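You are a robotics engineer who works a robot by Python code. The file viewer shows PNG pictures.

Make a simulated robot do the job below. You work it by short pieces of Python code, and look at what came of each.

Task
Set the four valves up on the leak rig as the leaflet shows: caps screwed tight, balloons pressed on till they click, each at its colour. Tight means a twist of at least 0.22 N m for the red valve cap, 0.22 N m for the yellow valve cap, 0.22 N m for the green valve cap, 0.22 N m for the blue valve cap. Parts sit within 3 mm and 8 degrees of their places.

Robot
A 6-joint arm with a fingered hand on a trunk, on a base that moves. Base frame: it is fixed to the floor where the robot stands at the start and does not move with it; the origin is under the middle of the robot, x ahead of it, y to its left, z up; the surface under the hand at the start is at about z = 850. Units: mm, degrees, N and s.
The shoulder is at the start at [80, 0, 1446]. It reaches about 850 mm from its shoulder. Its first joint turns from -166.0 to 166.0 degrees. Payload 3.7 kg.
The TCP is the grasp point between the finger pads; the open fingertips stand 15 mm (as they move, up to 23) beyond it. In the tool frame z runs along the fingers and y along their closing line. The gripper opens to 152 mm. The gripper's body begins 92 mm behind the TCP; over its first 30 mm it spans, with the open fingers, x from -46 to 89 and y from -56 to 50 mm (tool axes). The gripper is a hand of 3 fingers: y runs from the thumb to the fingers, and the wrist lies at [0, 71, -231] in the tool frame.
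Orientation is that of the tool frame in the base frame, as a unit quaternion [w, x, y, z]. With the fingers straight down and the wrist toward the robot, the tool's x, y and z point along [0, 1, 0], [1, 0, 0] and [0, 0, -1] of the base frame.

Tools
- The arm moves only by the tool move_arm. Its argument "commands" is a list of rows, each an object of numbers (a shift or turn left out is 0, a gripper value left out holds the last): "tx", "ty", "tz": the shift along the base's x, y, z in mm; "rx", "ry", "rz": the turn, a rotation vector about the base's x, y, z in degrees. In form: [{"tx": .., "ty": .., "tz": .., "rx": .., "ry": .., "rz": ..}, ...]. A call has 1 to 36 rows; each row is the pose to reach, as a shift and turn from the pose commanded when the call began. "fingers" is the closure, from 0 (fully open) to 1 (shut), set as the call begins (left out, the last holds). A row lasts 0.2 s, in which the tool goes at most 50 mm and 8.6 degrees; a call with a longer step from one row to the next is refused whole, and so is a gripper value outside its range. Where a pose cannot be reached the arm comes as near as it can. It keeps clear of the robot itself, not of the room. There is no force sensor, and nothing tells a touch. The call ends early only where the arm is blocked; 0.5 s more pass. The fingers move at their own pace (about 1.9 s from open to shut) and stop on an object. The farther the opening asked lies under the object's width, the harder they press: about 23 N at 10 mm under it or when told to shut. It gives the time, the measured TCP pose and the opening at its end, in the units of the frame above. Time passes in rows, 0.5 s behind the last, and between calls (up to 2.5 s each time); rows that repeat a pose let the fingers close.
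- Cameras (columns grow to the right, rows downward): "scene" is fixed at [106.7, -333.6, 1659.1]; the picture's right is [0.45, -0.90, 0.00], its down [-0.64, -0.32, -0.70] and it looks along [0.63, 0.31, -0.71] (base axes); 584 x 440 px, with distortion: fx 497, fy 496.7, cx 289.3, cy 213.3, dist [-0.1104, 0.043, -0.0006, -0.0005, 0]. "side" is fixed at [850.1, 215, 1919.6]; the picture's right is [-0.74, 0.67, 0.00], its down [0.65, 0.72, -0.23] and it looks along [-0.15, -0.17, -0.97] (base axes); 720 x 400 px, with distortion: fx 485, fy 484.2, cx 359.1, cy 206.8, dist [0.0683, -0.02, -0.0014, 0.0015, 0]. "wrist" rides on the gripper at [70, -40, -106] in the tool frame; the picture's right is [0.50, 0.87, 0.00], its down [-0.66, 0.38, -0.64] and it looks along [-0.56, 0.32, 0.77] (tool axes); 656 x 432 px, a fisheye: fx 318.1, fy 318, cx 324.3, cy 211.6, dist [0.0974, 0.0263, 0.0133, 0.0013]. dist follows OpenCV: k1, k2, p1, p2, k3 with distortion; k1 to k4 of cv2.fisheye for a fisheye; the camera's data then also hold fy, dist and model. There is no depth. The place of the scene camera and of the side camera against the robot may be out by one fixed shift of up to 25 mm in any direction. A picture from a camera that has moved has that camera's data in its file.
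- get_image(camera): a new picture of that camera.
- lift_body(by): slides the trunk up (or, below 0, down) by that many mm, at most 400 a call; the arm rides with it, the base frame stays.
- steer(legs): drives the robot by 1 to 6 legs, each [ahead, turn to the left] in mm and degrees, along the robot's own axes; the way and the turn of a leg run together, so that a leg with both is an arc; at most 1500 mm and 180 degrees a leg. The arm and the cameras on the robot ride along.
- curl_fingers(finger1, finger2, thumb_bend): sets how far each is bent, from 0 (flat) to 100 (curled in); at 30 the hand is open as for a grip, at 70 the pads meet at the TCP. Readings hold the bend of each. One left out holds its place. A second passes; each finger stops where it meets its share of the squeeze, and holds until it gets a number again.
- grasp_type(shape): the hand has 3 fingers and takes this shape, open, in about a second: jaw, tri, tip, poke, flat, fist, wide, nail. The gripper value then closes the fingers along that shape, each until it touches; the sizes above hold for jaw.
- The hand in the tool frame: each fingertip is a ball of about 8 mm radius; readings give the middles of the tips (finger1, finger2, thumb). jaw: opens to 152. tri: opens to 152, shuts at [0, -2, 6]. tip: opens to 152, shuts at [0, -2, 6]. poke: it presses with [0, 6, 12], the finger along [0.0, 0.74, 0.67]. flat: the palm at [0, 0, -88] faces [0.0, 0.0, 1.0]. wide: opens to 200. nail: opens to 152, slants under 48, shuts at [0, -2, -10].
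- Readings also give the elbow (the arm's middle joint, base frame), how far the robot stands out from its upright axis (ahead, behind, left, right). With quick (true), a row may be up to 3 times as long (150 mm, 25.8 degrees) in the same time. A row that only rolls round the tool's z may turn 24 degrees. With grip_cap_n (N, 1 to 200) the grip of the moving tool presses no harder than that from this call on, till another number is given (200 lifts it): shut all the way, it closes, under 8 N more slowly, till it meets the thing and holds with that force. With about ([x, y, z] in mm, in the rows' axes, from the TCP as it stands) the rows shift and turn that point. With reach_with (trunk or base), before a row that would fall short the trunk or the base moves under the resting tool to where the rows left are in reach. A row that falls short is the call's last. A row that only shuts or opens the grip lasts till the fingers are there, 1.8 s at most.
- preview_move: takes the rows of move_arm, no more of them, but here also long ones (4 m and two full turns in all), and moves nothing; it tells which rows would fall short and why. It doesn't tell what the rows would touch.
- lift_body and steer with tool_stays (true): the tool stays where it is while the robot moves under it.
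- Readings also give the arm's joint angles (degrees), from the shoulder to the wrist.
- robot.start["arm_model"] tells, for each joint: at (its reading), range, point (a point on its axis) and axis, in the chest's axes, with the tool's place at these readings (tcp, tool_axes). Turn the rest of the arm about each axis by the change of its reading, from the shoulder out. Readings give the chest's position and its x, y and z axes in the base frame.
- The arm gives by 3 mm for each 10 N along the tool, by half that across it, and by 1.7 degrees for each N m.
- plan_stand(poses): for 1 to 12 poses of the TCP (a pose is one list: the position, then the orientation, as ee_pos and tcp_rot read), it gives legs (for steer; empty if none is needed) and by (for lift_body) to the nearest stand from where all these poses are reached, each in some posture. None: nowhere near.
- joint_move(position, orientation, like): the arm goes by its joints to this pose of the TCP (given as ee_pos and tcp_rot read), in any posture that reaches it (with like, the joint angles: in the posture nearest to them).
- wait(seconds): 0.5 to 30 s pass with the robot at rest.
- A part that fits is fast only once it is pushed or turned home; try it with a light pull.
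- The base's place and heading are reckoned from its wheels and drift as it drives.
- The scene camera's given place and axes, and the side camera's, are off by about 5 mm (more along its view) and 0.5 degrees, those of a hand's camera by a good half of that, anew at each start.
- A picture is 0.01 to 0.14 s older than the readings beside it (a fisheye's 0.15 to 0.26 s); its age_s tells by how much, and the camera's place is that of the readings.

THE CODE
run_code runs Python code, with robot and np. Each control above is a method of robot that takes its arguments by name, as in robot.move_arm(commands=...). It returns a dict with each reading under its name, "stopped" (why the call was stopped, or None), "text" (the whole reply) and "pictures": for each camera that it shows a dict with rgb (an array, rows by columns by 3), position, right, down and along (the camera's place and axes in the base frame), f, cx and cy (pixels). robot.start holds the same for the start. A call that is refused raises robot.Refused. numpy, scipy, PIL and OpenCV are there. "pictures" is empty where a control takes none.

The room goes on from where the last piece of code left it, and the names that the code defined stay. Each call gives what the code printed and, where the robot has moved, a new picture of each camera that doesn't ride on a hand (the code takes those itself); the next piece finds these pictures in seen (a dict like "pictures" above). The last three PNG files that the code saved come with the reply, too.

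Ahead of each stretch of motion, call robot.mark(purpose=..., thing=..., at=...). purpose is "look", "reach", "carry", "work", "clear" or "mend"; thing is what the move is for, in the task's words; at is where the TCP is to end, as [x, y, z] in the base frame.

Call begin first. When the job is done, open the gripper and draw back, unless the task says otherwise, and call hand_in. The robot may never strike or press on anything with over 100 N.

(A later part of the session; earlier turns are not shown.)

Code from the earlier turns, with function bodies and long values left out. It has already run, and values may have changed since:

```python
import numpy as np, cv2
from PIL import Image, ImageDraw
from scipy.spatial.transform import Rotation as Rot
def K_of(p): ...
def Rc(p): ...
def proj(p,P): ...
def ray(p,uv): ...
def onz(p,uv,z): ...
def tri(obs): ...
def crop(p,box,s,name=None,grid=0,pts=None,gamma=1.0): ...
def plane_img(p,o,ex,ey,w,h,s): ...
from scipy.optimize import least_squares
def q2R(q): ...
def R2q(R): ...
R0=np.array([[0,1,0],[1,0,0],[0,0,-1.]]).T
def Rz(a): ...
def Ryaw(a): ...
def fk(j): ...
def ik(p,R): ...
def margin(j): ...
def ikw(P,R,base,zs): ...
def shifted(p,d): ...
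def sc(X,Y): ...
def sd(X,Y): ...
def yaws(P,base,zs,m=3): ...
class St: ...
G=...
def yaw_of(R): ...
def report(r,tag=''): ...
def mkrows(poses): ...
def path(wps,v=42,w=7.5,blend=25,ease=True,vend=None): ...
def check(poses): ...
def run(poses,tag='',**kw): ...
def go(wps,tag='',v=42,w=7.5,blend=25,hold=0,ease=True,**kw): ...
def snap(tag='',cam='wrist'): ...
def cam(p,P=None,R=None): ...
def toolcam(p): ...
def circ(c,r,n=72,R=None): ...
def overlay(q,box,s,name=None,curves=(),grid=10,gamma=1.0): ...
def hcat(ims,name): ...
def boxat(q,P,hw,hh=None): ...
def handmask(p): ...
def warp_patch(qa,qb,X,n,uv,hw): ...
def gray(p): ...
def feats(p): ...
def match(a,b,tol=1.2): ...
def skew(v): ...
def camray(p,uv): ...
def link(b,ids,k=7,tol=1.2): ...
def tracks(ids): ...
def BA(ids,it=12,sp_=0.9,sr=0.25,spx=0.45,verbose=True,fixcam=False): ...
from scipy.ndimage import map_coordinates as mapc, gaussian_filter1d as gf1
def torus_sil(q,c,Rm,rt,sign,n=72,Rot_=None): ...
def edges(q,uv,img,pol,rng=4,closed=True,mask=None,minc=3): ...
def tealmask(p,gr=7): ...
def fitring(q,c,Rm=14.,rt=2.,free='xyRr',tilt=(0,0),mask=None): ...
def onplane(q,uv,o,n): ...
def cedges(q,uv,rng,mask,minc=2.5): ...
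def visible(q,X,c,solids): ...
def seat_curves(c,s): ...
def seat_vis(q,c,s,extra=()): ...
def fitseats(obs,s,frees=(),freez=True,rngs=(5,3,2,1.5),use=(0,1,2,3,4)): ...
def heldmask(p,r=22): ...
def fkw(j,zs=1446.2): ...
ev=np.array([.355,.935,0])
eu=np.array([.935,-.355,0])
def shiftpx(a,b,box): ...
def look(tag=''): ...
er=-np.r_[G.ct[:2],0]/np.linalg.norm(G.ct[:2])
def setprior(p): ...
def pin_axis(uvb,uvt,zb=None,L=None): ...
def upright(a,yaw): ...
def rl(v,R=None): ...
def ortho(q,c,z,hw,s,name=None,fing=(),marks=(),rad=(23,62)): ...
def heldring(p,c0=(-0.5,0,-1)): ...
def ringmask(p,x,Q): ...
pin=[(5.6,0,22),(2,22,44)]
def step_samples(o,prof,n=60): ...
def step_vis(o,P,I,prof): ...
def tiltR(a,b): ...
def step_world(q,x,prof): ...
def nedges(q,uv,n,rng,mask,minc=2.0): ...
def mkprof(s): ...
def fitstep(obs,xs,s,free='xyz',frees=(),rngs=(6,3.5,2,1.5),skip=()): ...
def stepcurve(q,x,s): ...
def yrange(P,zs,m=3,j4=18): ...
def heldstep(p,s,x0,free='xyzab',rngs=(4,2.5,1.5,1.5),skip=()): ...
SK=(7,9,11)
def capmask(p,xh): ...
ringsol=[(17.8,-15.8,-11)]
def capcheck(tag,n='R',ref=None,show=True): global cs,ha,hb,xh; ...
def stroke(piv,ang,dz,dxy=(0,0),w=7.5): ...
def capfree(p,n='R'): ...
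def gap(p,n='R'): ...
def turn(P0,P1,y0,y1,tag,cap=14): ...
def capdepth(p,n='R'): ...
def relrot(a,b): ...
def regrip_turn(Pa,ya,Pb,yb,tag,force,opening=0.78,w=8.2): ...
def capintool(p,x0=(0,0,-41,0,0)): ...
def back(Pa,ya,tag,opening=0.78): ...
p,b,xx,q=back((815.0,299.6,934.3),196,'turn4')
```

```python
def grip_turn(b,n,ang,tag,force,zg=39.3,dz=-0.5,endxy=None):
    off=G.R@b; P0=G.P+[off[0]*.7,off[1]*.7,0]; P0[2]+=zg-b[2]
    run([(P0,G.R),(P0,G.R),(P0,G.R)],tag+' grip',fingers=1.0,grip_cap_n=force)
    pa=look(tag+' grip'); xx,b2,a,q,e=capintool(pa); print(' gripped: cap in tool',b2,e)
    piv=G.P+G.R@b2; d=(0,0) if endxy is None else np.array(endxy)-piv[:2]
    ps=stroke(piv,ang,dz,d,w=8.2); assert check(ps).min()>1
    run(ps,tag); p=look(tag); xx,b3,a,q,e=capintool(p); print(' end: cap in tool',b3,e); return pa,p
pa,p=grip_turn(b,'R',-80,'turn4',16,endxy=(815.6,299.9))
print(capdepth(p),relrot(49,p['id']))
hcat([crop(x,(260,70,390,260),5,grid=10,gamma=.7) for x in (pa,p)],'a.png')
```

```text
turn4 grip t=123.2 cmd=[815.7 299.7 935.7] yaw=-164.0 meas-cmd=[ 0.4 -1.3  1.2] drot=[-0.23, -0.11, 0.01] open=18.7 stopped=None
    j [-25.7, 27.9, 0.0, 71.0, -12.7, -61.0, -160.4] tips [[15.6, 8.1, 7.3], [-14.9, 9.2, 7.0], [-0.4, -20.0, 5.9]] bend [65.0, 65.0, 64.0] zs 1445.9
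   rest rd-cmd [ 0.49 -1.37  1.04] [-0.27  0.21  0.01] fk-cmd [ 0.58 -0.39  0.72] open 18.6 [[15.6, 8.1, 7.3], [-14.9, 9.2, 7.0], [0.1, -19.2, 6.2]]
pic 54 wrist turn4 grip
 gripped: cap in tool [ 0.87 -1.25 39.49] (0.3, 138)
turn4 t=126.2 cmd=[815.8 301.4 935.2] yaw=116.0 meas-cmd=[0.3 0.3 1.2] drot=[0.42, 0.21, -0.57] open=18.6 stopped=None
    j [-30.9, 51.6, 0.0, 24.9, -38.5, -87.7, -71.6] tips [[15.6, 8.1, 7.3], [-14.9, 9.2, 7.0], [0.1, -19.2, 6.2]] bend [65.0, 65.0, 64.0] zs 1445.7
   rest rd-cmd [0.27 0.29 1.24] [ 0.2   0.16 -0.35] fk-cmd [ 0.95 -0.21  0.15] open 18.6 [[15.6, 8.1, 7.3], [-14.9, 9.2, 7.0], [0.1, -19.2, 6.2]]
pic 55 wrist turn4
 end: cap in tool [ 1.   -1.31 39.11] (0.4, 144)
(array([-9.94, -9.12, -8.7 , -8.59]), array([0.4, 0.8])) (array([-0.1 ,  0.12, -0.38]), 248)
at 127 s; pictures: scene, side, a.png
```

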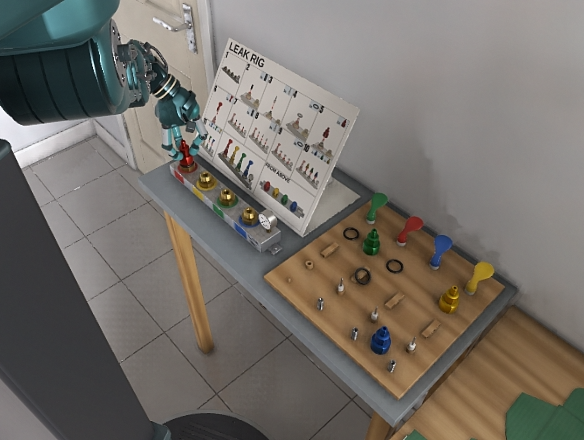

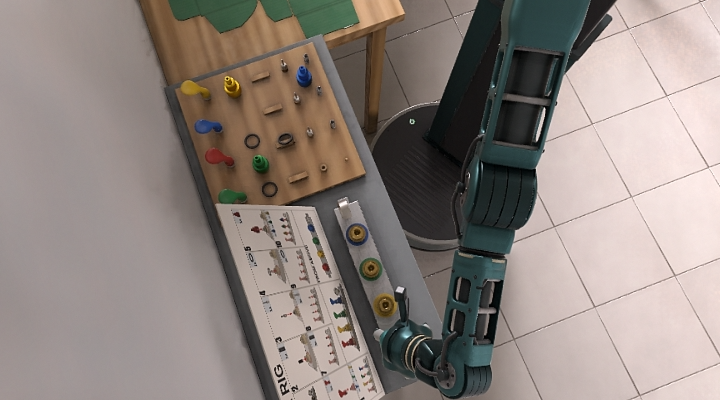

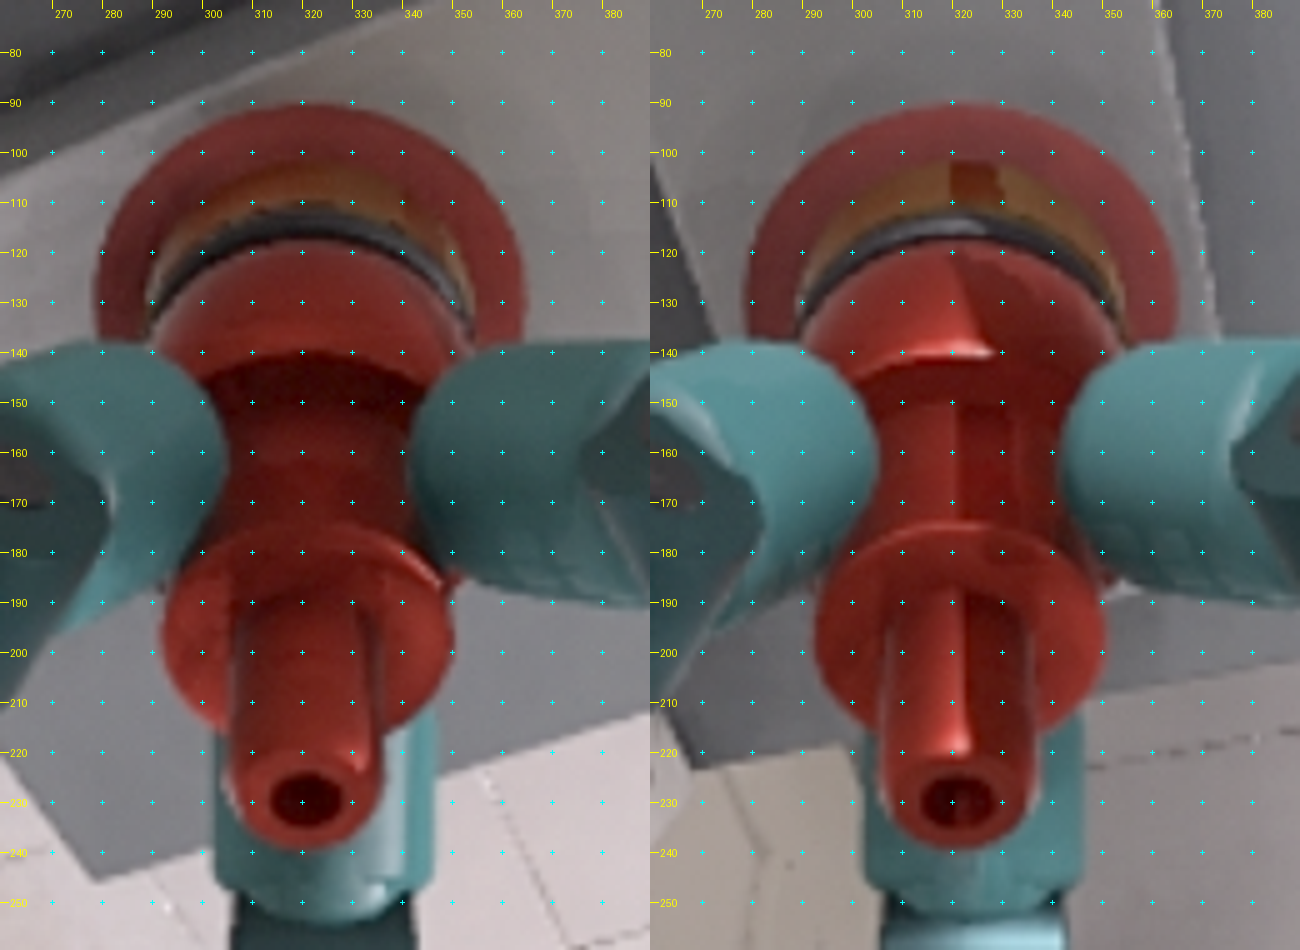

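```python
def back(Pa,ya,tag,opening=0.77,step=14):
    y0=yaw_of(G.R)%360; Pa=np.array(Pa,float); lev=np.degrees(Rot.from_matrix(G.R@Ryaw(y0).T).magnitude())
    if lev>0.05: ps=[(G.P.copy(),G.R.copy())]+path([(Pa,Ryaw(ya))],w=8.5,ease=False)
    else:
        n=int(np.ceil((ya-y0-6)/step)); ps=[(G.P.copy(),G.R.copy())]+[(G.P.copy(),Ryaw(y0+(ya-y0-6)*k/n)) for k in range(1,n+1)]+[(Pa,Ryaw(ya))]
    run(ps,tag+' back',fingers=opening); p=look(tag+' back')
    xx,b,a,q,e=capintool(p); print(' cap in tool',b,e,'base offset',G.R@b); return p,b,xx,q
def fingshift(pa,pb):
    """image shift of the three fingertips between two pictures"""
    out=[]
    for box in ((245,135,300,200),(348,133,405,195)):
        A=gray(pa)[box[1]:box[3],box[0]:box[2]]; B=gray(pb)[box[1]:box[3],box[0]:box[2]]
        ma=tealmask(pa,1)[box[1]:box[3],box[0]:box[2]].astype(np.float32); mb=tealmask(pb,1)[box[1]:box[3],box[0]:box[2]].astype(np.float32)
        W=np.eye(2,3,dtype=np.float32)
        try: cc,W=cv2.findTransformECC(ma,mb,W,cv2.MOTION_TRANSLATION,(3,100,1e-6),None,5)
        except Exception: W[:,2]=np.nan
        out.append(np.round(W[:,2],2))
    return out
print('free stroke finger shift',fingshift(G.pics[54],G.pics[55]),fingshift(G.pics[48],G.pics[49]))
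p,b,xx,q=back((815.5,299.7,935.2),196,'turn5'); print(capdepth(p))
pa,p=grip_turn(b,'R',-80,'turn5',16,endxy=(815.6,299.9))
print(capdepth(p),relrot(49,p['id']),fingshift(pa,p))
hcat([crop(x,(230,70,420,270),3.5,grid=10,gamma=.7) for x in (pa,p)],'a.png')
```

```text
free stroke finger shift [array([-1.04, -1.16], dtype=float32), array([ 2.45, -1.26], dtype=float32)] [array([-0.02, -0.36], dtype=float32), array([ 1.26, -0.95], dtype=float32)]
turn5 back t=129.3 cmd=[815.5 299.7 935.2] yaw=-164.0 meas-cmd=[ 0.2 -0.8  0.6] drot=[-0.3, -0.21, -0.15] open=33.9 stopped=None
    j [-25.8, 28.0, 0.0, 70.7, -13.1, -60.8, -160.1] tips [[22.7, 13.8, 7.0], [-22.3, 12.7, 8.1], [0.2, -25.6, 5.7]] bend [61.0, 60.0, 61.0] zs 1446.9
   rest rd-cmd [ 0.2 -0.8  0.5] [-0.3  -0.21  0.01] fk-cmd [ 1.23 -1.02  1.15] open 33.9 [[22.7, 13.8, 7.0], [-22.3, 12.7, 8.1], [0.2, -25.6, 5.7]]
pic 56 wrist turn5 back
 cap in tool [ 0.29 -0.17 39.33] (0.29, 184) base offset [  0.24  -0.24 -39.33]
(array([-9.86, -9.21, -8.74, -8.39]), array([-0.3,  0.4]))
turn5 grip t=131.4 cmd=[815.7 299.5 935.2] yaw=-164.0 meas-cmd=[-0.4 -1.6  1.1] drot=[-0.27, 0.21, -0.31] open=18.0 stopped=None
    j [-25.7, 28.0, 0.0, 70.9, -13.0, -61.2, -160.1] tips [[14.8, 9.1, 7.7], [-15.6, 8.8, 7.1], [0.2, -19.2, 6.2]] bend [65.0, 65.0, 65.0] zs 1446.9
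   rest rd-cmd [-0.27 -1.63  1.13] [-0.27  0.21 -0.31] fk-cmd [ 0.36 -1.19  1.88] open 18.0 [[14.8, 9.1, 7.7], [-15.6, 8.8, 7.1], [0.2, -19.2, 6.2]]
pic 57 wrist turn5 grip
 gripped: cap in tool [ 0.38 -1.49 39.59] (0.35, 130)
turn5 t=134.3 cmd=[815.3 301.4 934.7] yaw=116.0 meas-cmd=[ 0.9 -0.5  0.2] drot=[0.45, 0.1, -0.23] open=17.7 stopped=None
    j [-30.9, 50.7, 0.0, 27.0, -38.4, -88.5, -72.4] tips [[14.8, 9.1, 7.7], [-15.6, 8.8, 7.1], [0.2, -17.5, 5.5]] bend [65.0, 65.0, 65.0] zs 1446.9
   rest rd-cmd [ 0.91 -0.51  0.23] [ 0.42  0.21 -0.35] fk-cmd [1.34 0.21 2.28] open 17.7 [[14.8, 9.1, 7.7], [-15.6, 8.8, 7.1], [0.2, -17.5, 5.5]]
pic 58 wrist turn5
 end: cap in tool [ 0.46 -1.53 38.94] (0.32, 140)
(array([-9.85, -8.99, -8.49, -8.27]), array([0.3, 0.9])) (array([ 0.03,  0.08, -0.23]), 298) [array([-0.47, -1.12], dtype=float32), array([ 1.91, -1.01], dtype=float32)]
at 135 s; pictures: scene, side, a.png
```

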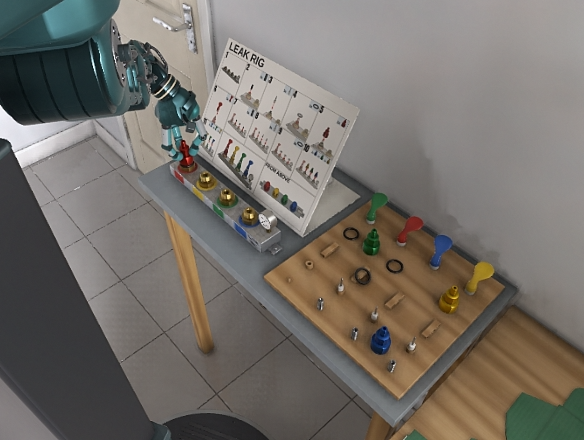

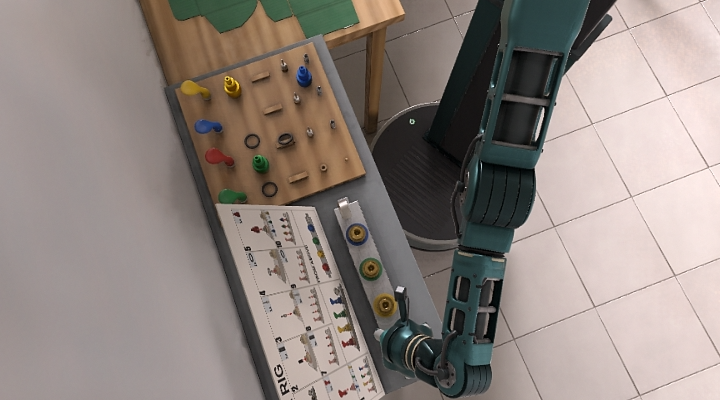

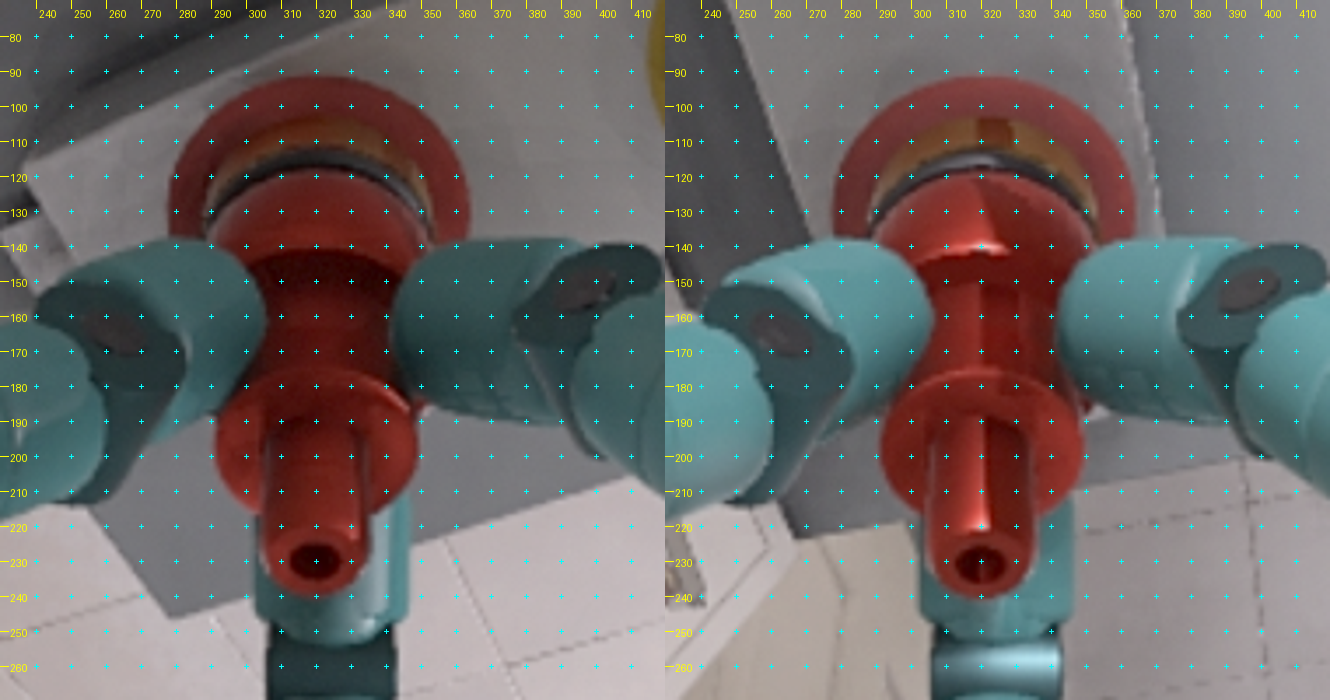

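```python
def bandprof(p,n='R',amax=50):
    """heights (mm, from the seat top) of the colour edges along the near side of the stack"""
    q=cam(p); xx=capintool(p)[0]; cs,_,e=fitseats([(q,n,capmask(p,xx),pin+ringsol)],G.ss,use=(0,)); c=cs[n]
    d=q['position']-c; a0=np.arctan2(d[1],d[0]); A=a0+np.radians(np.linspace(-amax,amax,81)); Z=np.arange(-24,2,.05)
    P=np.stack([c[0]+17.0*np.cos(A)[None]+0*Z[:,None],c[1]+17.0*np.sin(A)[None]+0*Z[:,None],c[2]+Z[:,None]+0*A[None]],-1)
    uv=proj(q,P.reshape(-1,3)); a=q['rgb'].astype(float)
    I=np.stack([mapc(a[...,k],[uv[:,1],uv[:,0]],order=3).reshape(len(Z),len(A)) for k in range(3)],-1)
    return Z,I
def band(p,n='R',ch=None):
    Z,I=bandprof(p,n); f=(I[...,0]-I[...,2]).mean(1) if ch is None else (I@np.array(ch)).mean(1); g=gf1(f,6,order=1)
    i0=np.argmin(np.where((Z>-21)&(Z<-13),g,0)); i1=np.argmax(np.where((Z>-13)&(Z<-2),g,0))
    return round(Z[i0],2),round(Z[i1],2),round(Z[i1]-Z[i0],2)
for a in (45,47,48,53,54,56,57): print('start view',a,G.pics[a]['tag'],band(G.pics[a]))
for a in (46,49,50,51,52,55,58): print('end view',a,G.pics[a]['tag'],band(G.pics[a]))
def unroll(p,n='R'):
    q=cam(p); xx,b,_,_,_=capintool(p); c=p['cmdP']+p['cmdR']@b
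    d=q['position']-c; a0=np.arctan2(d[1],d[0]); A=a0+np.radians(np.linspace(70,-70,400)); Z=np.linspace(24,-1,200)
    P=np.stack([c[0]+17*np.cos(A)[None]+0*Z[:,None],c[1]+17*np.sin(A)[None]+0*Z[:,None],c[2]+Z[:,None]+0*A[None]],-1)
    uv=proj(q,P.reshape(-1,3)); g=mapc(q['rgb'].astype(float).sum(2),[uv[:,1],uv[:,0]],order=3).reshape(200,400)
    h=g-cv2.GaussianBlur(g,(0,0),18); return Image.fromarray(np.clip(128+h*6,0,255).astype(np.uint8)).convert('RGB')
hcat([unroll(G.pics[a]) for a in (47,53,56)],'a.png'); hcat([unroll(G.pics[a]) for a in (49,55,58)],'b.png')
```

```text
start view 45 cap on (np.float64(-18.25), np.float64(-6.8), np.float64(11.45))
start view 47 back1 (np.float64(-19.0), np.float64(-8.7), np.float64(10.3))
start view 48 grip2 (np.float64(-18.65), np.float64(-8.5), np.float64(10.15))
start view 53 turn4 back (np.float64(-18.85), np.float64(-9.4), np.float64(9.45))
start view 54 turn4 grip (np.float64(-18.75), np.float64(-9.15), np.float64(9.6))
start view 56 turn5 back (np.float64(-18.95), np.float64(-9.6), np.float64(9.35))
start view 57 turn5 grip (np.float64(-18.85), np.float64(-9.4), np.float64(9.45))
end view 46 turn1 (np.float64(-18.2), np.float64(-8.45), np.float64(9.75))
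end view 49 turn2 (np.float64(-18.15), np.float64(-8.75), np.float64(9.4))
end view 50 press (np.float64(-18.2), np.float64(-8.75), np.float64(9.45))
end view 51 pull (np.float64(-18.2), np.float64(-8.85), np.float64(9.35))
end view 52 turn3 (np.float64(-18.25), np.float64(-8.8), np.float64(9.45))
end view 55 turn4 (np.float64(-18.15), np.float64(-9.7), np.float64(8.45))
end view 58 turn5 (np.float64(-18.05), np.float64(-9.65), np.float64(8.4))
at 135 s; pictures: a.png, b.png
```

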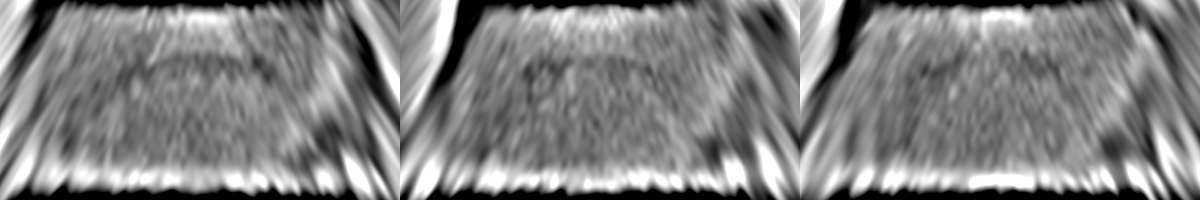

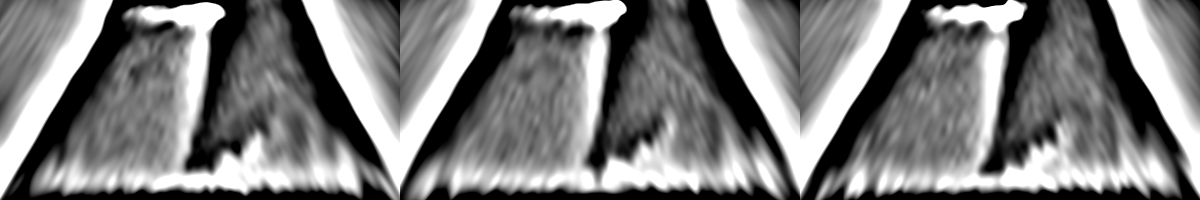

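```python
p,b,xx,q=back((815.5,299.7,935.2),196,'turn6'); print('band',band(p))
pfree=p
off=G.R@b; P0=G.P+[off[0]*.7,off[1]*.7,0]
run([(P0,G.R)]*3,'turn6 grip',fingers=1.0,grip_cap_n=23)
pa=look('turn6 grip'); xx,b2,a,q,e=capintool(pa); print(b2,e)
piv=G.P+G.R@b2
ps=[(piv+Rz(a)@(G.P-piv),Rz(a)@G.R) for a in (-3,-6,-8,-9,-9.6,-10.2,-10.8)]
run(ps,'twist'); p1=snap('twist now'); p2=look('twist rest')
print('now',relrot(pa['id'],p1['id']),'rest',relrot(pa['id'],p2['id']),fingshift(pa,p1),fingshift(pa,p2))
hcat([crop(x,(230,70,420,270),3.5,grid=10,gamma=.7) for x in (pa,p1)],'a.png')
```

```text
turn6 back t=137.5 cmd=[815.5 299.7 935.2] yaw=-164.0 meas-cmd=[ 0.4 -1.7  0.7] drot=[-0.23, -0.11, 0.1] open=36.1 stopped=None
    j [-25.6, 27.8, 0.0, 71.1, -12.8, -60.8, -160.5] tips [[22.6, 12.2, 6.0], [-23.6, 13.4, 6.6], [0.0, -25.1, 5.4]] bend [60.0, 60.0, 60.0] zs 1446.9
   rest rd-cmd [ 0.2 -1.5  0.6] [-0.14 -0.18 -0.06] fk-cmd [ 0.88 -0.94  1.61] open 36.1 [[22.6, 12.2, 6.0], [-23.6, 13.4, 6.6], [0.0, -25.1, 5.4]]
pic 59 wrist turn6 back
 cap in tool [-0.11 -0.79 39.89] (0.31, 175) base offset [  0.73   0.32 -39.89]
band (np.float64(-19.15), np.float64(-10.0), np.float64(9.15))
turn6 grip t=139.5 cmd=[816.  299.9 935.2] yaw=-164.0 meas-cmd=[-0.4 -1.5  0.7] drot=[-0.11, 0.23, -0.15] open=18.7 stopped=None
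    j [-25.6, 28.0, 0.0, 70.9, -12.7, -61.0, -160.3] tips [[15.4, 9.2, 7.5], [-15.8, 8.9, 6.4], [-0.1, -17.6, 6.5]] bend [65.0, 64.0, 64.0] zs 1446.9
   rest rd-cmd [-0.41 -1.53  0.7 ] [-0.11  0.23 -0.15] fk-cmd [ 0.56 -1.16  1.97] open 18.7 [[15.4, 9.2, 7.5], [-15.8, 8.9, 6.4], [-0.1, -17.6, 6.5]]
pic 60 wrist turn6 grip
[ 0.28 -0.99 39.46] (0.31, 134)
twist t=141.8 cmd=[816.  300.1 935.2] yaw=-174.8 meas-cmd=[-0.3 -1.8  0.6] drot=[-0.26, 0.39, 0.07] open=18.7 stopped=None
    j [-27.2, 29.4, 0.0, 68.5, -20.7, -63.8, -147.2] tips [[15.4, 9.2, 7.5], [-15.8, 8.9, 6.4], [-0.1, -17.6, 6.5]] bend [65.0, 64.0, 64.0] zs 1446.9
pic 61 wrist twist now
   rest rd-cmd [-0.33 -1.92  0.6 ] [-0.26  0.39  0.07] fk-cmd [ 0.8  -1.14  1.77] open 18.3 [[15.4, 9.2, 7.5], [-15.8, 8.9, 6.4], [-0.3, -16.5, 5.5]]
pic 62 wrist twist rest
now (array([-0.15,  0.29,  0.68]), 84) rest (array([-0.32,  0.34,  0.62]), 102) [array([0.27, 0.09], dtype=float32), array([ 0.1 , -0.49], dtype=float32)] [array([-0.08,  0.37], dtype=float32), array([ 0.2 , -0.43], dtype=float32)]
at 142 s; pictures: scene, side, a.png
```

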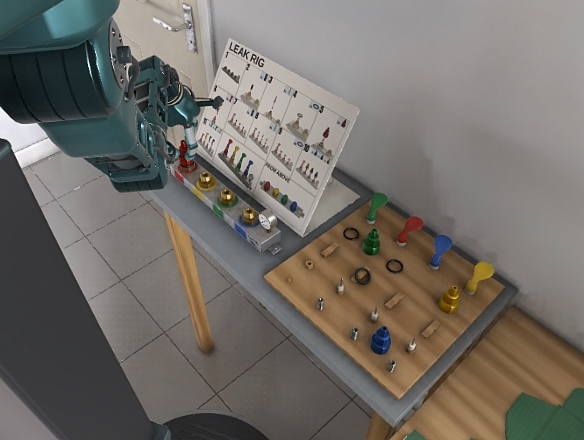

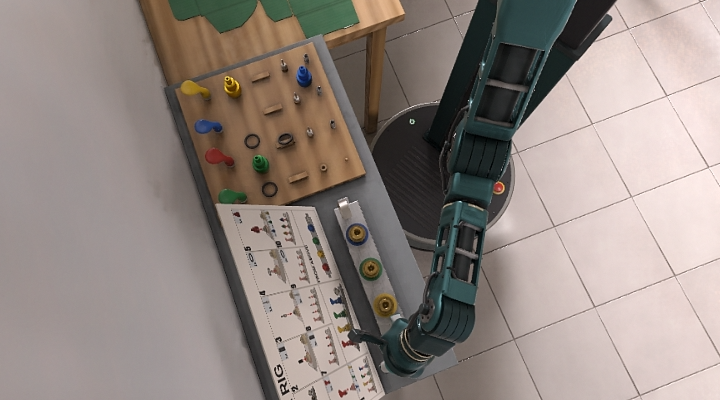

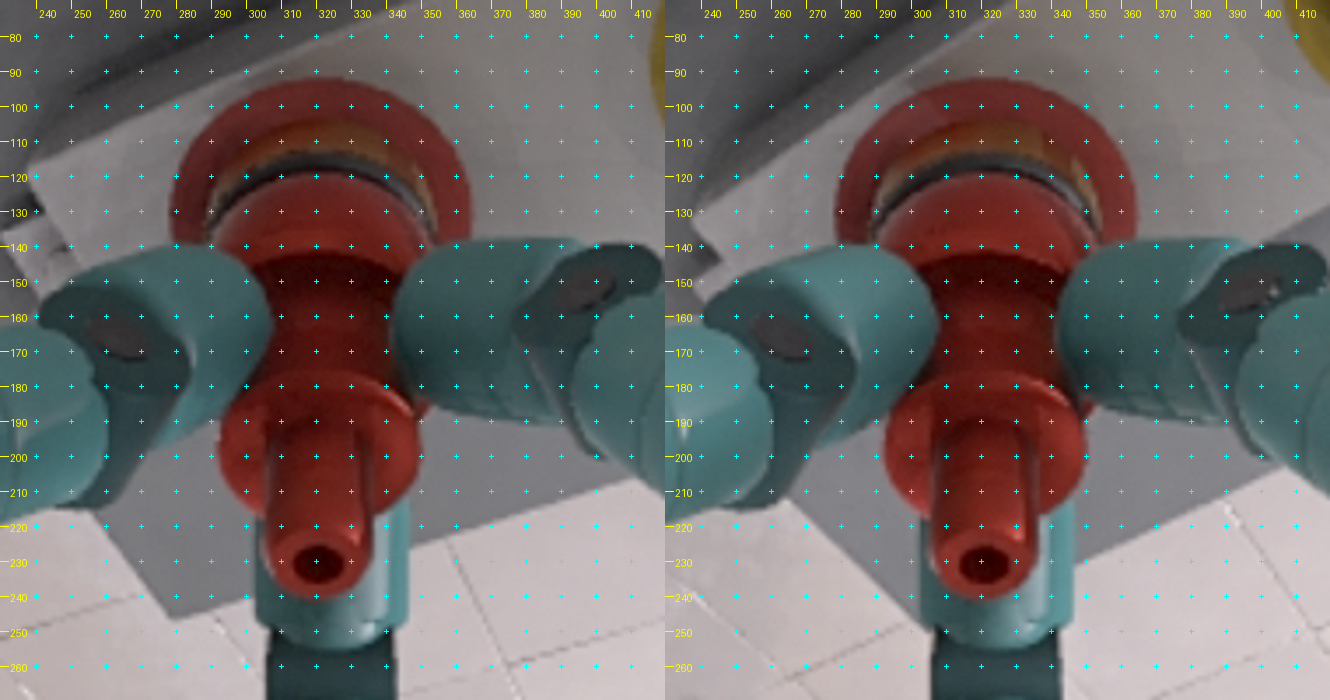

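```python
import time
def avgpic(p,n=16):
    A=[robot.get_image(camera='wrist')['pictures']['wrist']['rgb'].astype(float) for i in range(n)]
    q=dict(p); q['avg']=np.mean(A,0); q['rgb']=q['avg'].round().astype(np.uint8); q.pop('g',None); q.pop('kp',None); return q,np.std(A,0).mean()
t0=time.time(); pA,sd_=avgpic(G.pics[62]); print(time.time()-t0,sd_)
def enh(p,box,s,k=5,sig=4):
    g=(p['avg'] if 'avg' in p else p['rgb'].astype(float))[...,0]; h=np.log(g+5)-cv2.GaussianBlur(np.log(g+5),(0,0),sig)
    a=np.clip(128+h*k*255,0,255).astype(np.uint8); return crop(np.dstack([a]*3),box,s,None,grid=10)
hcat([crop(pA,(275,85,370,250),6,grid=10,gamma=.7),enh(pA,(275,85,370,250),6,4,2.5)],'a.png')
```

```text
7.624939441680908 5.345719548241919
at 142 s; pictures: a.png
```

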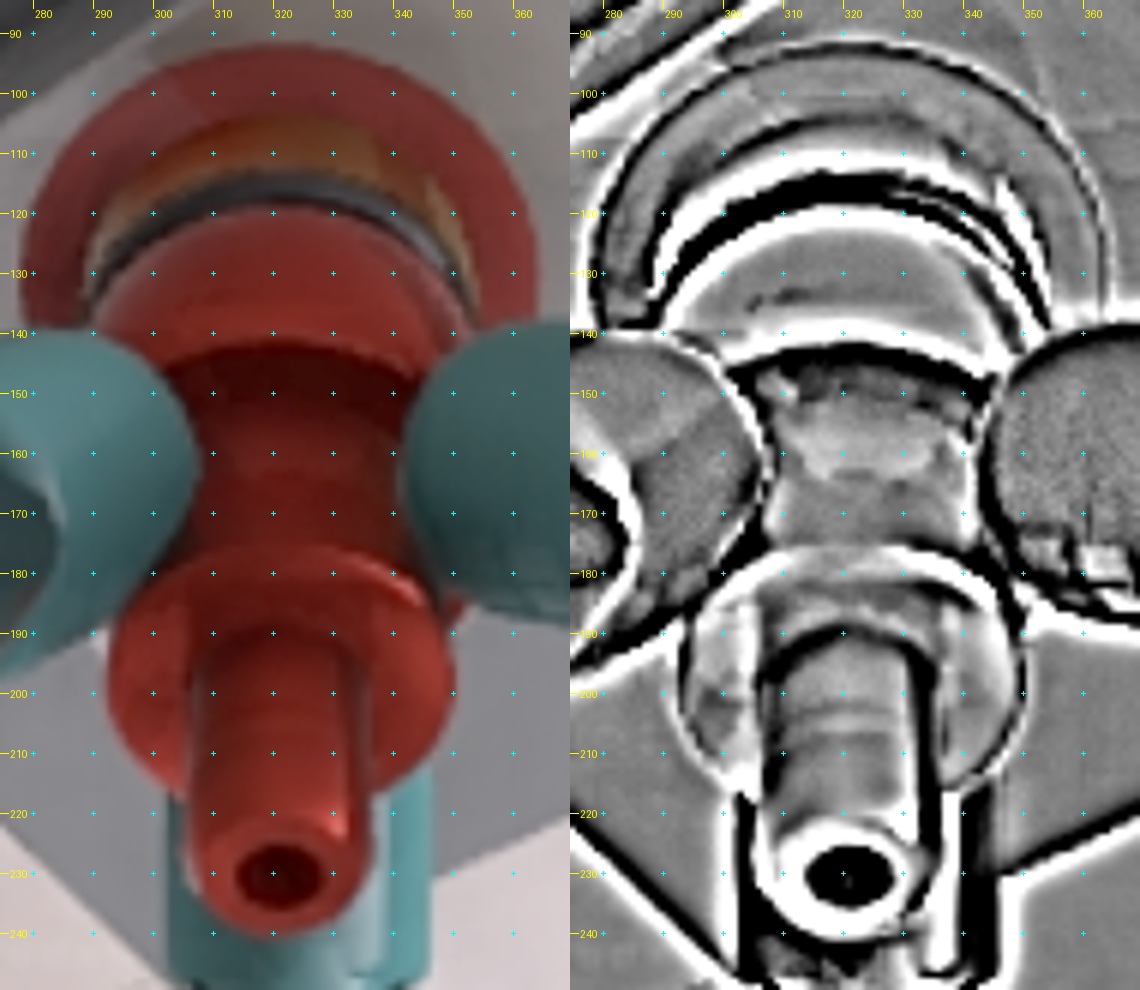

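```python
def floorrot(a,b):
    """like relrot, but for floor features with their known depth"""
    pa,pb=G.pics[a],G.pics[b]; ka,da=feats(pa); kb,db=feats(pb)
    qa,qb=cam(a,pa['cmdP'],pa['cmdR']),cam(b,pb['cmdP'],pb['cmdR']); ra,rb=ray(qa,ka),ray(qb,kb); o=qa['position']
    H=o+ra*((850-o[2])/np.minimum(ra[:,2],-1e-3))[:,None]; u=H@eu; v=H@ev
    t=np.minimum(-o[2]/np.minimum(ra[:,2],-1e-3),2500); Xf=o+ra*t[:,None]
    far=((u<545)|(v>690)&(ra@eu<0.2))&(np.linalg.norm(Xf[:,:2]-[290,20],axis=1)>480)&(ra[:,2]<-.15)
    pr=Xf-qb['position']; pr/=np.linalg.norm(pr,axis=1)[:,None]
    Dm=np.sqrt(np.maximum(2-2*da@db.T,0)); Dm[pr@rb.T<np.cos(np.radians(2.2))]=2
    I=[(i,Dm[i].argmin()) for i in np.where(far)[0] if Dm[i].min()<.33 and Dm[:,Dm[i].argmin()].argmin()==i]
    A=np.array([pr[i] for i,j in I]); B=np.array([rb[j] for i,j in I])
    r=least_squares(lambda w:(Rot.from_rotvec(w).apply(B)-A).ravel()*318,np.zeros(3),loss='cauchy',f_scale=.4)
    return np.round(np.degrees(r.x),2),len(I),round(float(np.median(np.abs(r.fun))),2)
for a,b in [(59,60),(60,61),(60,62),(47,48),(47,53),(47,56),(47,59),(47,45),(47,43),(49,52),(49,55),(49,58)]: print(a,b,floorrot(a,b))
```

```text
59 60 (array([-0.02,  0.28, -0.05]), 398, 0.21)
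60 61 (array([0.02, 0.12, 0.42]), 95, 0.42)
60 62 (array([-0.17,  0.2 ,  0.32]), 125, 0.43)
47 48 (array([-0.03,  0.1 , -0.04]), 411, 0.22)
47 53 (array([-0.27,  0.08,  0.08]), 330, 0.41)
47 56 (array([-0.27,  0.06, -0.11]), 357, 0.37)
47 59 (array([-0.14, -0.02, -0.06]), 395, 0.29)
47 45 (array([-0.16, -0.01, -0.15]), 257, 0.31)
47 43 (array([ 0.05,  0.23, -0.16]), 216, 0.46)
49 52 (array([ 0.25, -0.34,  0.06]), 321, 0.58)
49 55 (array([-0.14,  0.12, -0.35]), 280, 0.57)
49 58 (array([ 0.01,  0.08, -0.22]), 316, 0.5)
at 142 s; pictures: none, as the robot has not moved
```

```python
def stroke2(piv,ang,dz,dxy=(0,0),w=8.2,tail=(3.0,1.2,0.6)):
    main=abs(ang)-sum(tail); n=int(np.ceil(main/w)); A=np.cumsum([main/n]*n+list(tail)); out=[]
    for a in A:
        s=a/abs(ang); Q=Rz(np.sign(ang)*a); out.append((piv+Q@(G.P-piv)+np.array([dxy[0],dxy[1],dz])*s,Q@G.R))
    return out
ps=stroke2(piv,-69.2,-0.4,np.array([815.6,299.9])-piv[:2]); print(check(ps))
run(ps,'turn6'); p1=snap('turn6 now'); p=look('turn6')
print(floorrot(49,p1['id']),floorrot(49,p['id']),band(p))
hcat([crop(x,(230,70,420,270),3.5,grid=10,gamma=.7) for x in (G.pics[58],p)],'a.png')
```

```text
[35. 44. 42. 38. 35. 31. 29. 27. 26. 26. 25.]
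turn6 t=145.0 cmd=[815.4 300.9 934.8] yaw=116.0 meas-cmd=[ 0.7 -1.5 -0.3] drot=[0.17, 0.27, -0.12] open=18.3 stopped=None
    j [-30.8, 51.5, 0.0, 25.0, -38.5, -87.6, -71.9] tips [[15.4, 9.2, 7.5], [-15.8, 8.9, 6.4], [-0.3, -16.5, 5.5]] bend [65.0, 64.0, 64.0] zs 1446.9
pic 63 wrist turn6 now
   rest rd-cmd [ 0.68 -1.51 -0.3 ] [ 0.28  0.3  -0.23] fk-cmd [ 1.71 -0.35  1.47] open 18.6 [[15.4, 9.2, 7.5], [-15.8, 8.9, 6.4], [-0.5, -16.6, 4.8]]
pic 64 wrist turn6
(array([-0.16,  0.16, -0.02]), 326, 0.42) (array([-0.12,  0.17, -0.06]), 319, 0.55) (np.float64(-17.95), np.float64(-10.3), np.float64(7.65))
at 146 s; pictures: scene, side, a.png
```

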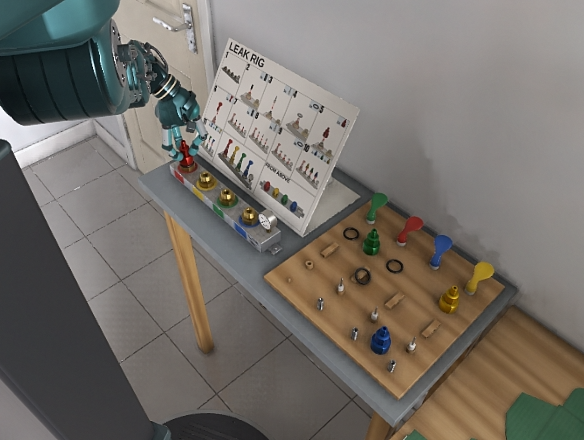

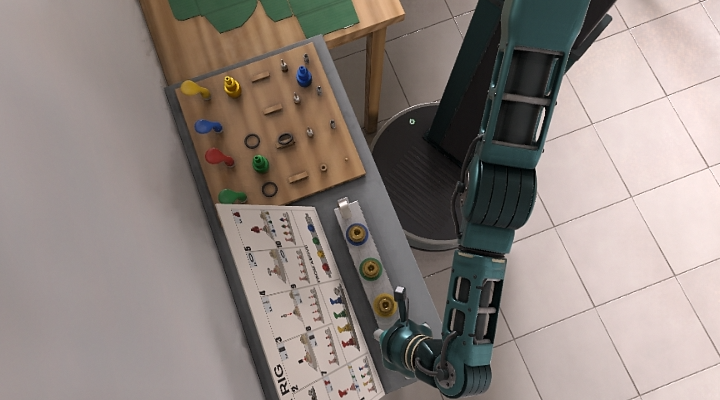

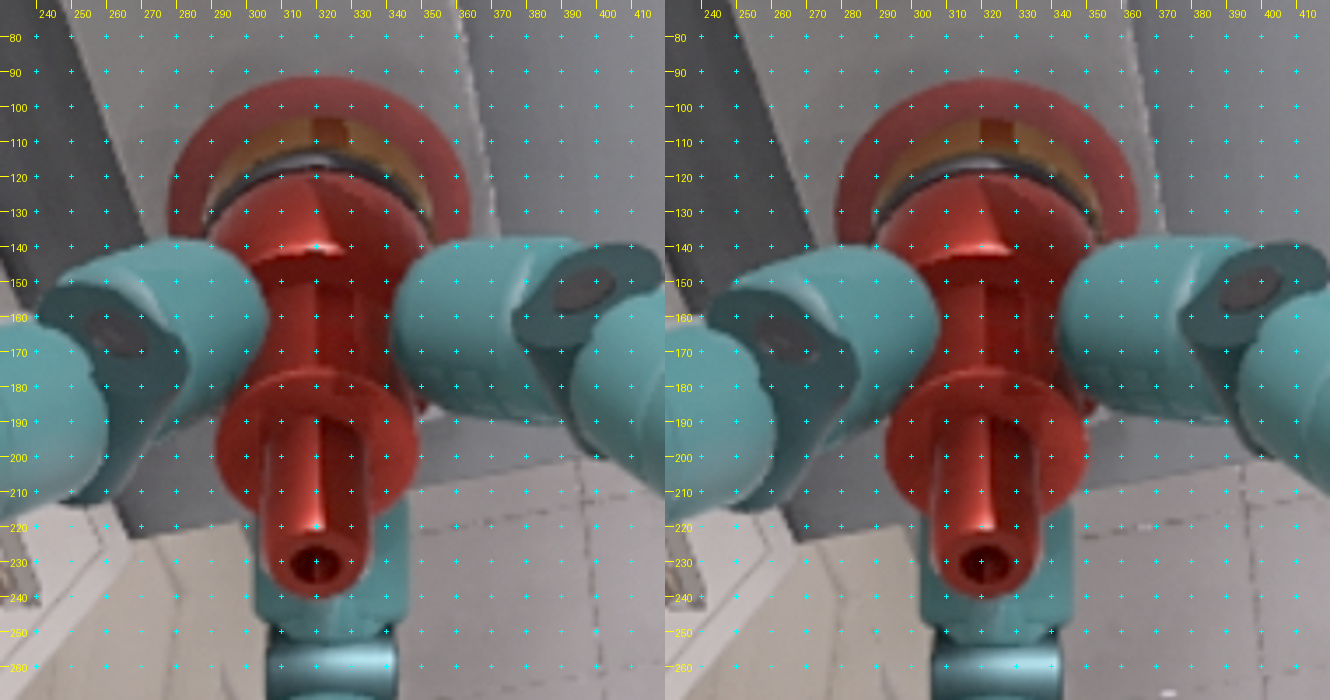

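```python
def grip_turn(b,n,ang,tag,force,zg=39.3,dz=-0.4,endxy=None,ref=None):
    off=G.R@b; P0=G.P+[off[0]*.7,off[1]*.7,0]; P0[2]+=(zg-b[2])*.7
    run([(P0,G.R),(P0,G.R),(P0,G.R),(P0,G.R)],tag+' grip',fingers=1.0,grip_cap_n=force)
    pa=snap(tag+' grip'); xx,b2,a,q,e=capintool(pa); print(' gripped: cap in tool',b2,e)
    piv=G.P+G.R@b2; d=(0,0) if endxy is None else np.array(endxy)-piv[:2]
    ps=stroke2(piv,ang,dz,d); assert check(ps).min()>1
    run(ps,tag); p=snap(tag); xx,b3,a,q,e=capintool(p); print(' end: cap in tool',b3,e,'band',[float(v) for v in band(p,n)])
    if ref is not None: print(' twist against free stroke',floorrot(ref,p['id']))
    return pa,p
p,b,xx,q=back((815.9,299.8,934.8),196,'turn7'); print('band',band(p))
pa,p=grip_turn(b,'R',-80,'turn7',23,endxy=(815.6,299.9),ref=63)
hcat([crop(x,(230,70,420,270),3.5,grid=10,gamma=.7) for x in (pa,p)],'a.png')
```

```text
turn7 back t=148.1 cmd=[815.9 299.8 934.8] yaw=-164.0 meas-cmd=[ 0.7 -1.2  0.2] drot=[-0.41, 0.02, -0.06] open=34.0 stopped=None
    j [-25.8, 28.2, 0.0, 70.3, -13.1, -60.8, -160.1] tips [[22.9, 13.5, 6.4], [-23.2, 12.2, 7.4], [-0.8, -25.1, 6.1]] bend [60.0, 60.0, 61.0] zs 1445.4
   rest rd-cmd [ 0.7 -1.4  0.1] [-0.34  0.12 -0.22] fk-cmd [ 0.67 -0.26 -0.39] open 34.0 [[22.9, 13.5, 6.4], [-23.2, 12.2, 7.4], [-0.8, -25.1, 6.1]]
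pic 65 wrist turn7 back
 cap in tool [ 0.91 -0.24 39.36] (0.29, 172) base offset [  0.49  -0.81 -39.36]
band (np.float64(-18.85), np.float64(-10.35), np.float64(8.5))
turn7 grip t=150.3 cmd=[816.2 299.2 934.8] yaw=-164.0 meas-cmd=[-1.1  0.1  0.3] drot=[-0.41, 0.6, -0.31] open=16.8 stopped=None
    j [-25.6, 28.3, 0.0, 70.4, -12.8, -61.2, -160.2] tips [[14.0, 7.4, 7.0], [-16.3, 8.9, 7.1], [0.5, -17.9, 5.4]] bend [65.0, 64.0, 65.0] zs 1445.4
pic 66 wrist turn7 grip
 gripped: cap in tool [ 0.39 -1.33 39.61] (0.34, 130)
turn7 t=153.1 cmd=[815.4 301.3 934.4] yaw=116.0 meas-cmd=[ 0.6 -1.   1.7] drot=[0.51, 0.35, 0.24] open=16.9 stopped=None
    j [-30.7, 50.0, 0.0, 28.5, -38.3, -88.7, -73.3] tips [[14.0, 7.4, 7.0], [-16.3, 8.9, 7.1], [0.5, -17.9, 5.4]] bend [65.0, 64.0, 65.0] zs 1446.3
pic 67 wrist turn7
 end: cap in tool [ 0.48 -1.56 39.22] (0.42, 133) band [-17.8, -10.25, 7.55]
 twist against free stroke (array([ 0.06, -0.25,  0.64]), 261, 0.85)
at 153 s; pictures: scene, side, a.png
```

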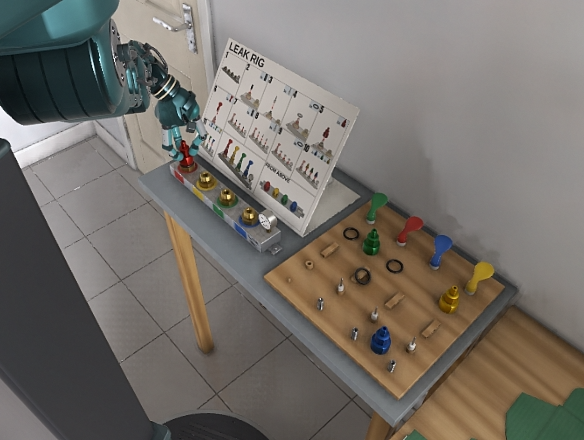

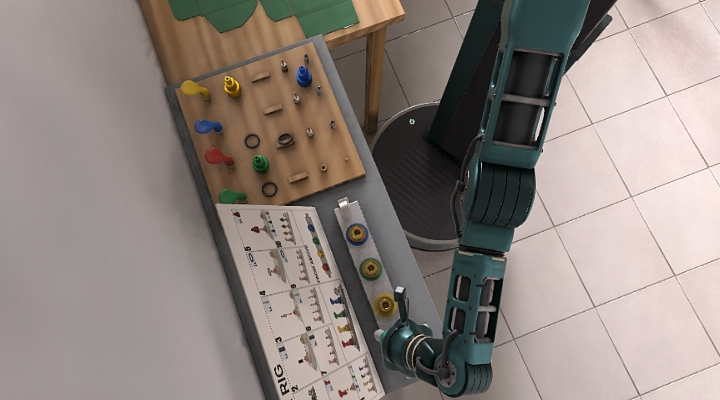

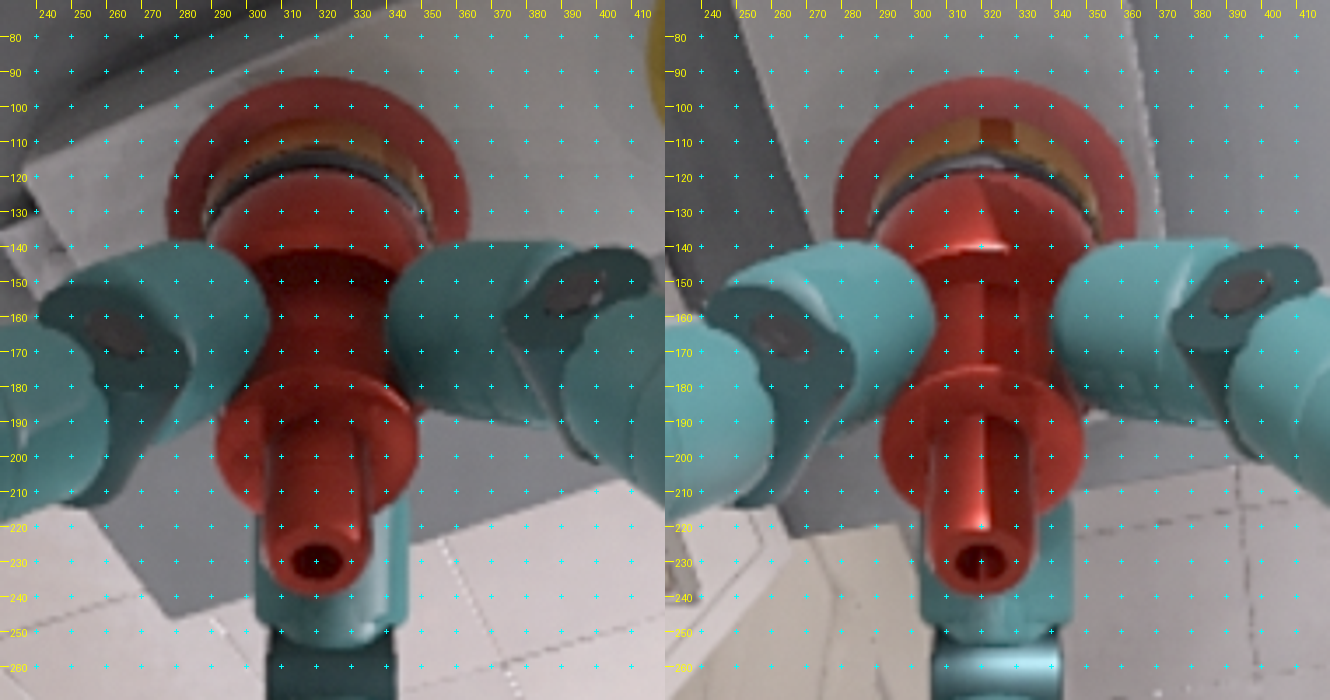

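```python
p=look('turn7 rest'); print(floorrot(64,p['id']))
p,b,xx,q=back((815.9,299.8,934.6),196,'turn8'); print('band',band(p))
def twist_test(b,tag,force=23,angs=(-3,-6,-8,-9,-9.6,-10.2,-10.8)):
    off=G.R@b; P0=G.P+[off[0]*.7,off[1]*.7,0]
    run([(P0,G.R)]*3,tag+' grip',fingers=1.0,grip_cap_n=force)
    pa=look(tag+' grip'); xx,b2,a,q,e=capintool(pa); print(b2,e)
    piv=G.P+G.R@b2
    ps=[(piv+Rz(a)@(G.P-piv),Rz(a)@G.R) for a in angs]
    run(ps,tag); p1=snap(tag+' now'); p2=look(tag+' rest')
    print('now',floorrot(pa['id'],p1['id']),'rest',floorrot(pa['id'],p2['id']),fingshift(pa,p2)); return pa,p1,p2,piv
pa,p1,p2,piv=twist_test(b,'twist2')
hcat([crop(x,(230,70,420,270),3.5,grid=10,gamma=.7) for x in (pa,p1)],'a.png')
```

```text
rest rd-cmd [ 0.63 -0.97  1.75] [0.51 0.35 0.13] fk-cmd [ 1.18 -1.25  1.27] open 16.9 [[14.0, 7.4, 7.0], [-16.3, 8.9, 7.1], [0.5, -17.9, 5.4]]
pic 68 wrist turn7 rest
(array([ 0.33, -0.09,  0.22]), 311, 0.46)
turn8 back t=156.3 cmd=[815.9 299.8 934.6] yaw=-164.0 meas-cmd=[-0.6 -2.9  0.5] drot=[-0.41, 0.02, 0.26] open=35.1 stopped=None
    j [-25.6, 28.0, 0.0, 70.8, -12.6, -60.8, -160.8] tips [[22.2, 13.5, 5.7], [-24.4, 13.5, 6.9], [0.5, -26.1, 5.6]] bend [61.0, 60.0, 61.0] zs 1445.3
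   rest rd-cmd [-0.6 -2.8  0.4] [-0.34  0.12  0.26] fk-cmd [ 1.33 -0.66  1.38] open 35.1 [[22.2, 13.5, 5.7], [-24.4, 13.5, 6.9], [0.5, -26.1, 5.6]]
pic 69 wrist turn8 back
 cap in tool [-0.21 -0.34 40.59] (0.36, 193) base offset [  0.27   0.3  -40.59]
band (np.float64(-18.8), np.float64(-10.4), np.float64(8.4))
twist2 grip t=159.1 cmd=[816.1 300.  934.6] yaw=-164.0 meas-cmd=[ 1.1 -0.5  1.2] drot=[-0.32, 0.53, 0.1] open=18.2 stopped=None
    j [-25.4, 28.5, 0.0, 69.9, -12.3, -60.7, -160.7] tips [[15.0, 9.8, 5.8], [-16.2, 8.6, 7.1], [-0.8, -16.7, 5.6]] bend [65.0, 64.0, 65.0] zs 1446.7
   rest rd-cmd [ 1.11 -0.41  1.1 ] [-0.25  0.62  0.1 ] fk-cmd [ 2.21 -1.03  1.59] open 18.6 [[15.0, 9.8, 5.8], [-16.2, 8.6, 7.1], [-0.8, -16.7, 5.6]]
pic 70 wrist twist2 grip
[ 0.92 -0.02 39.2 ] (0.34, 121)
twist2 t=161.2 cmd=[816.3 300.  934.6] yaw=-174.8 meas-cmd=[ 0.9 -0.3  1.1] drot=[-0.11, 0.56, 0.15] open=18.6 stopped=None
    j [-26.9, 29.6, 0.0, 68.0, -20.3, -63.5, -147.2] tips [[15.0, 9.8, 5.8], [-16.2, 8.6, 7.1], [-0.8, -16.7, 5.6]] bend [65.0, 65.0, 65.0] zs 1446.7
pic 71 wrist twist2 now
   rest rd-cmd [ 0.94 -0.35  1.1 ] [-0.11  0.56  0.15] fk-cmd [ 1.81 -1.19  1.35] open 18.6 [[15.0, 9.8, 5.8], [-16.2, 8.6, 7.1], [-0.8, -16.7, 5.6]]
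pic 72 wrist twist2 rest
now (array([0.14, 0.12, 0.4 ]), 94, 0.54) rest (array([ 0.03,  0.  , -0.02]), 83, 0.42) [array([ 0.15, -0.09], dtype=float32), array([ 0.35, -0.5 ], dtype=float32)]
at 162 s; pictures: scene, side, a.png
```

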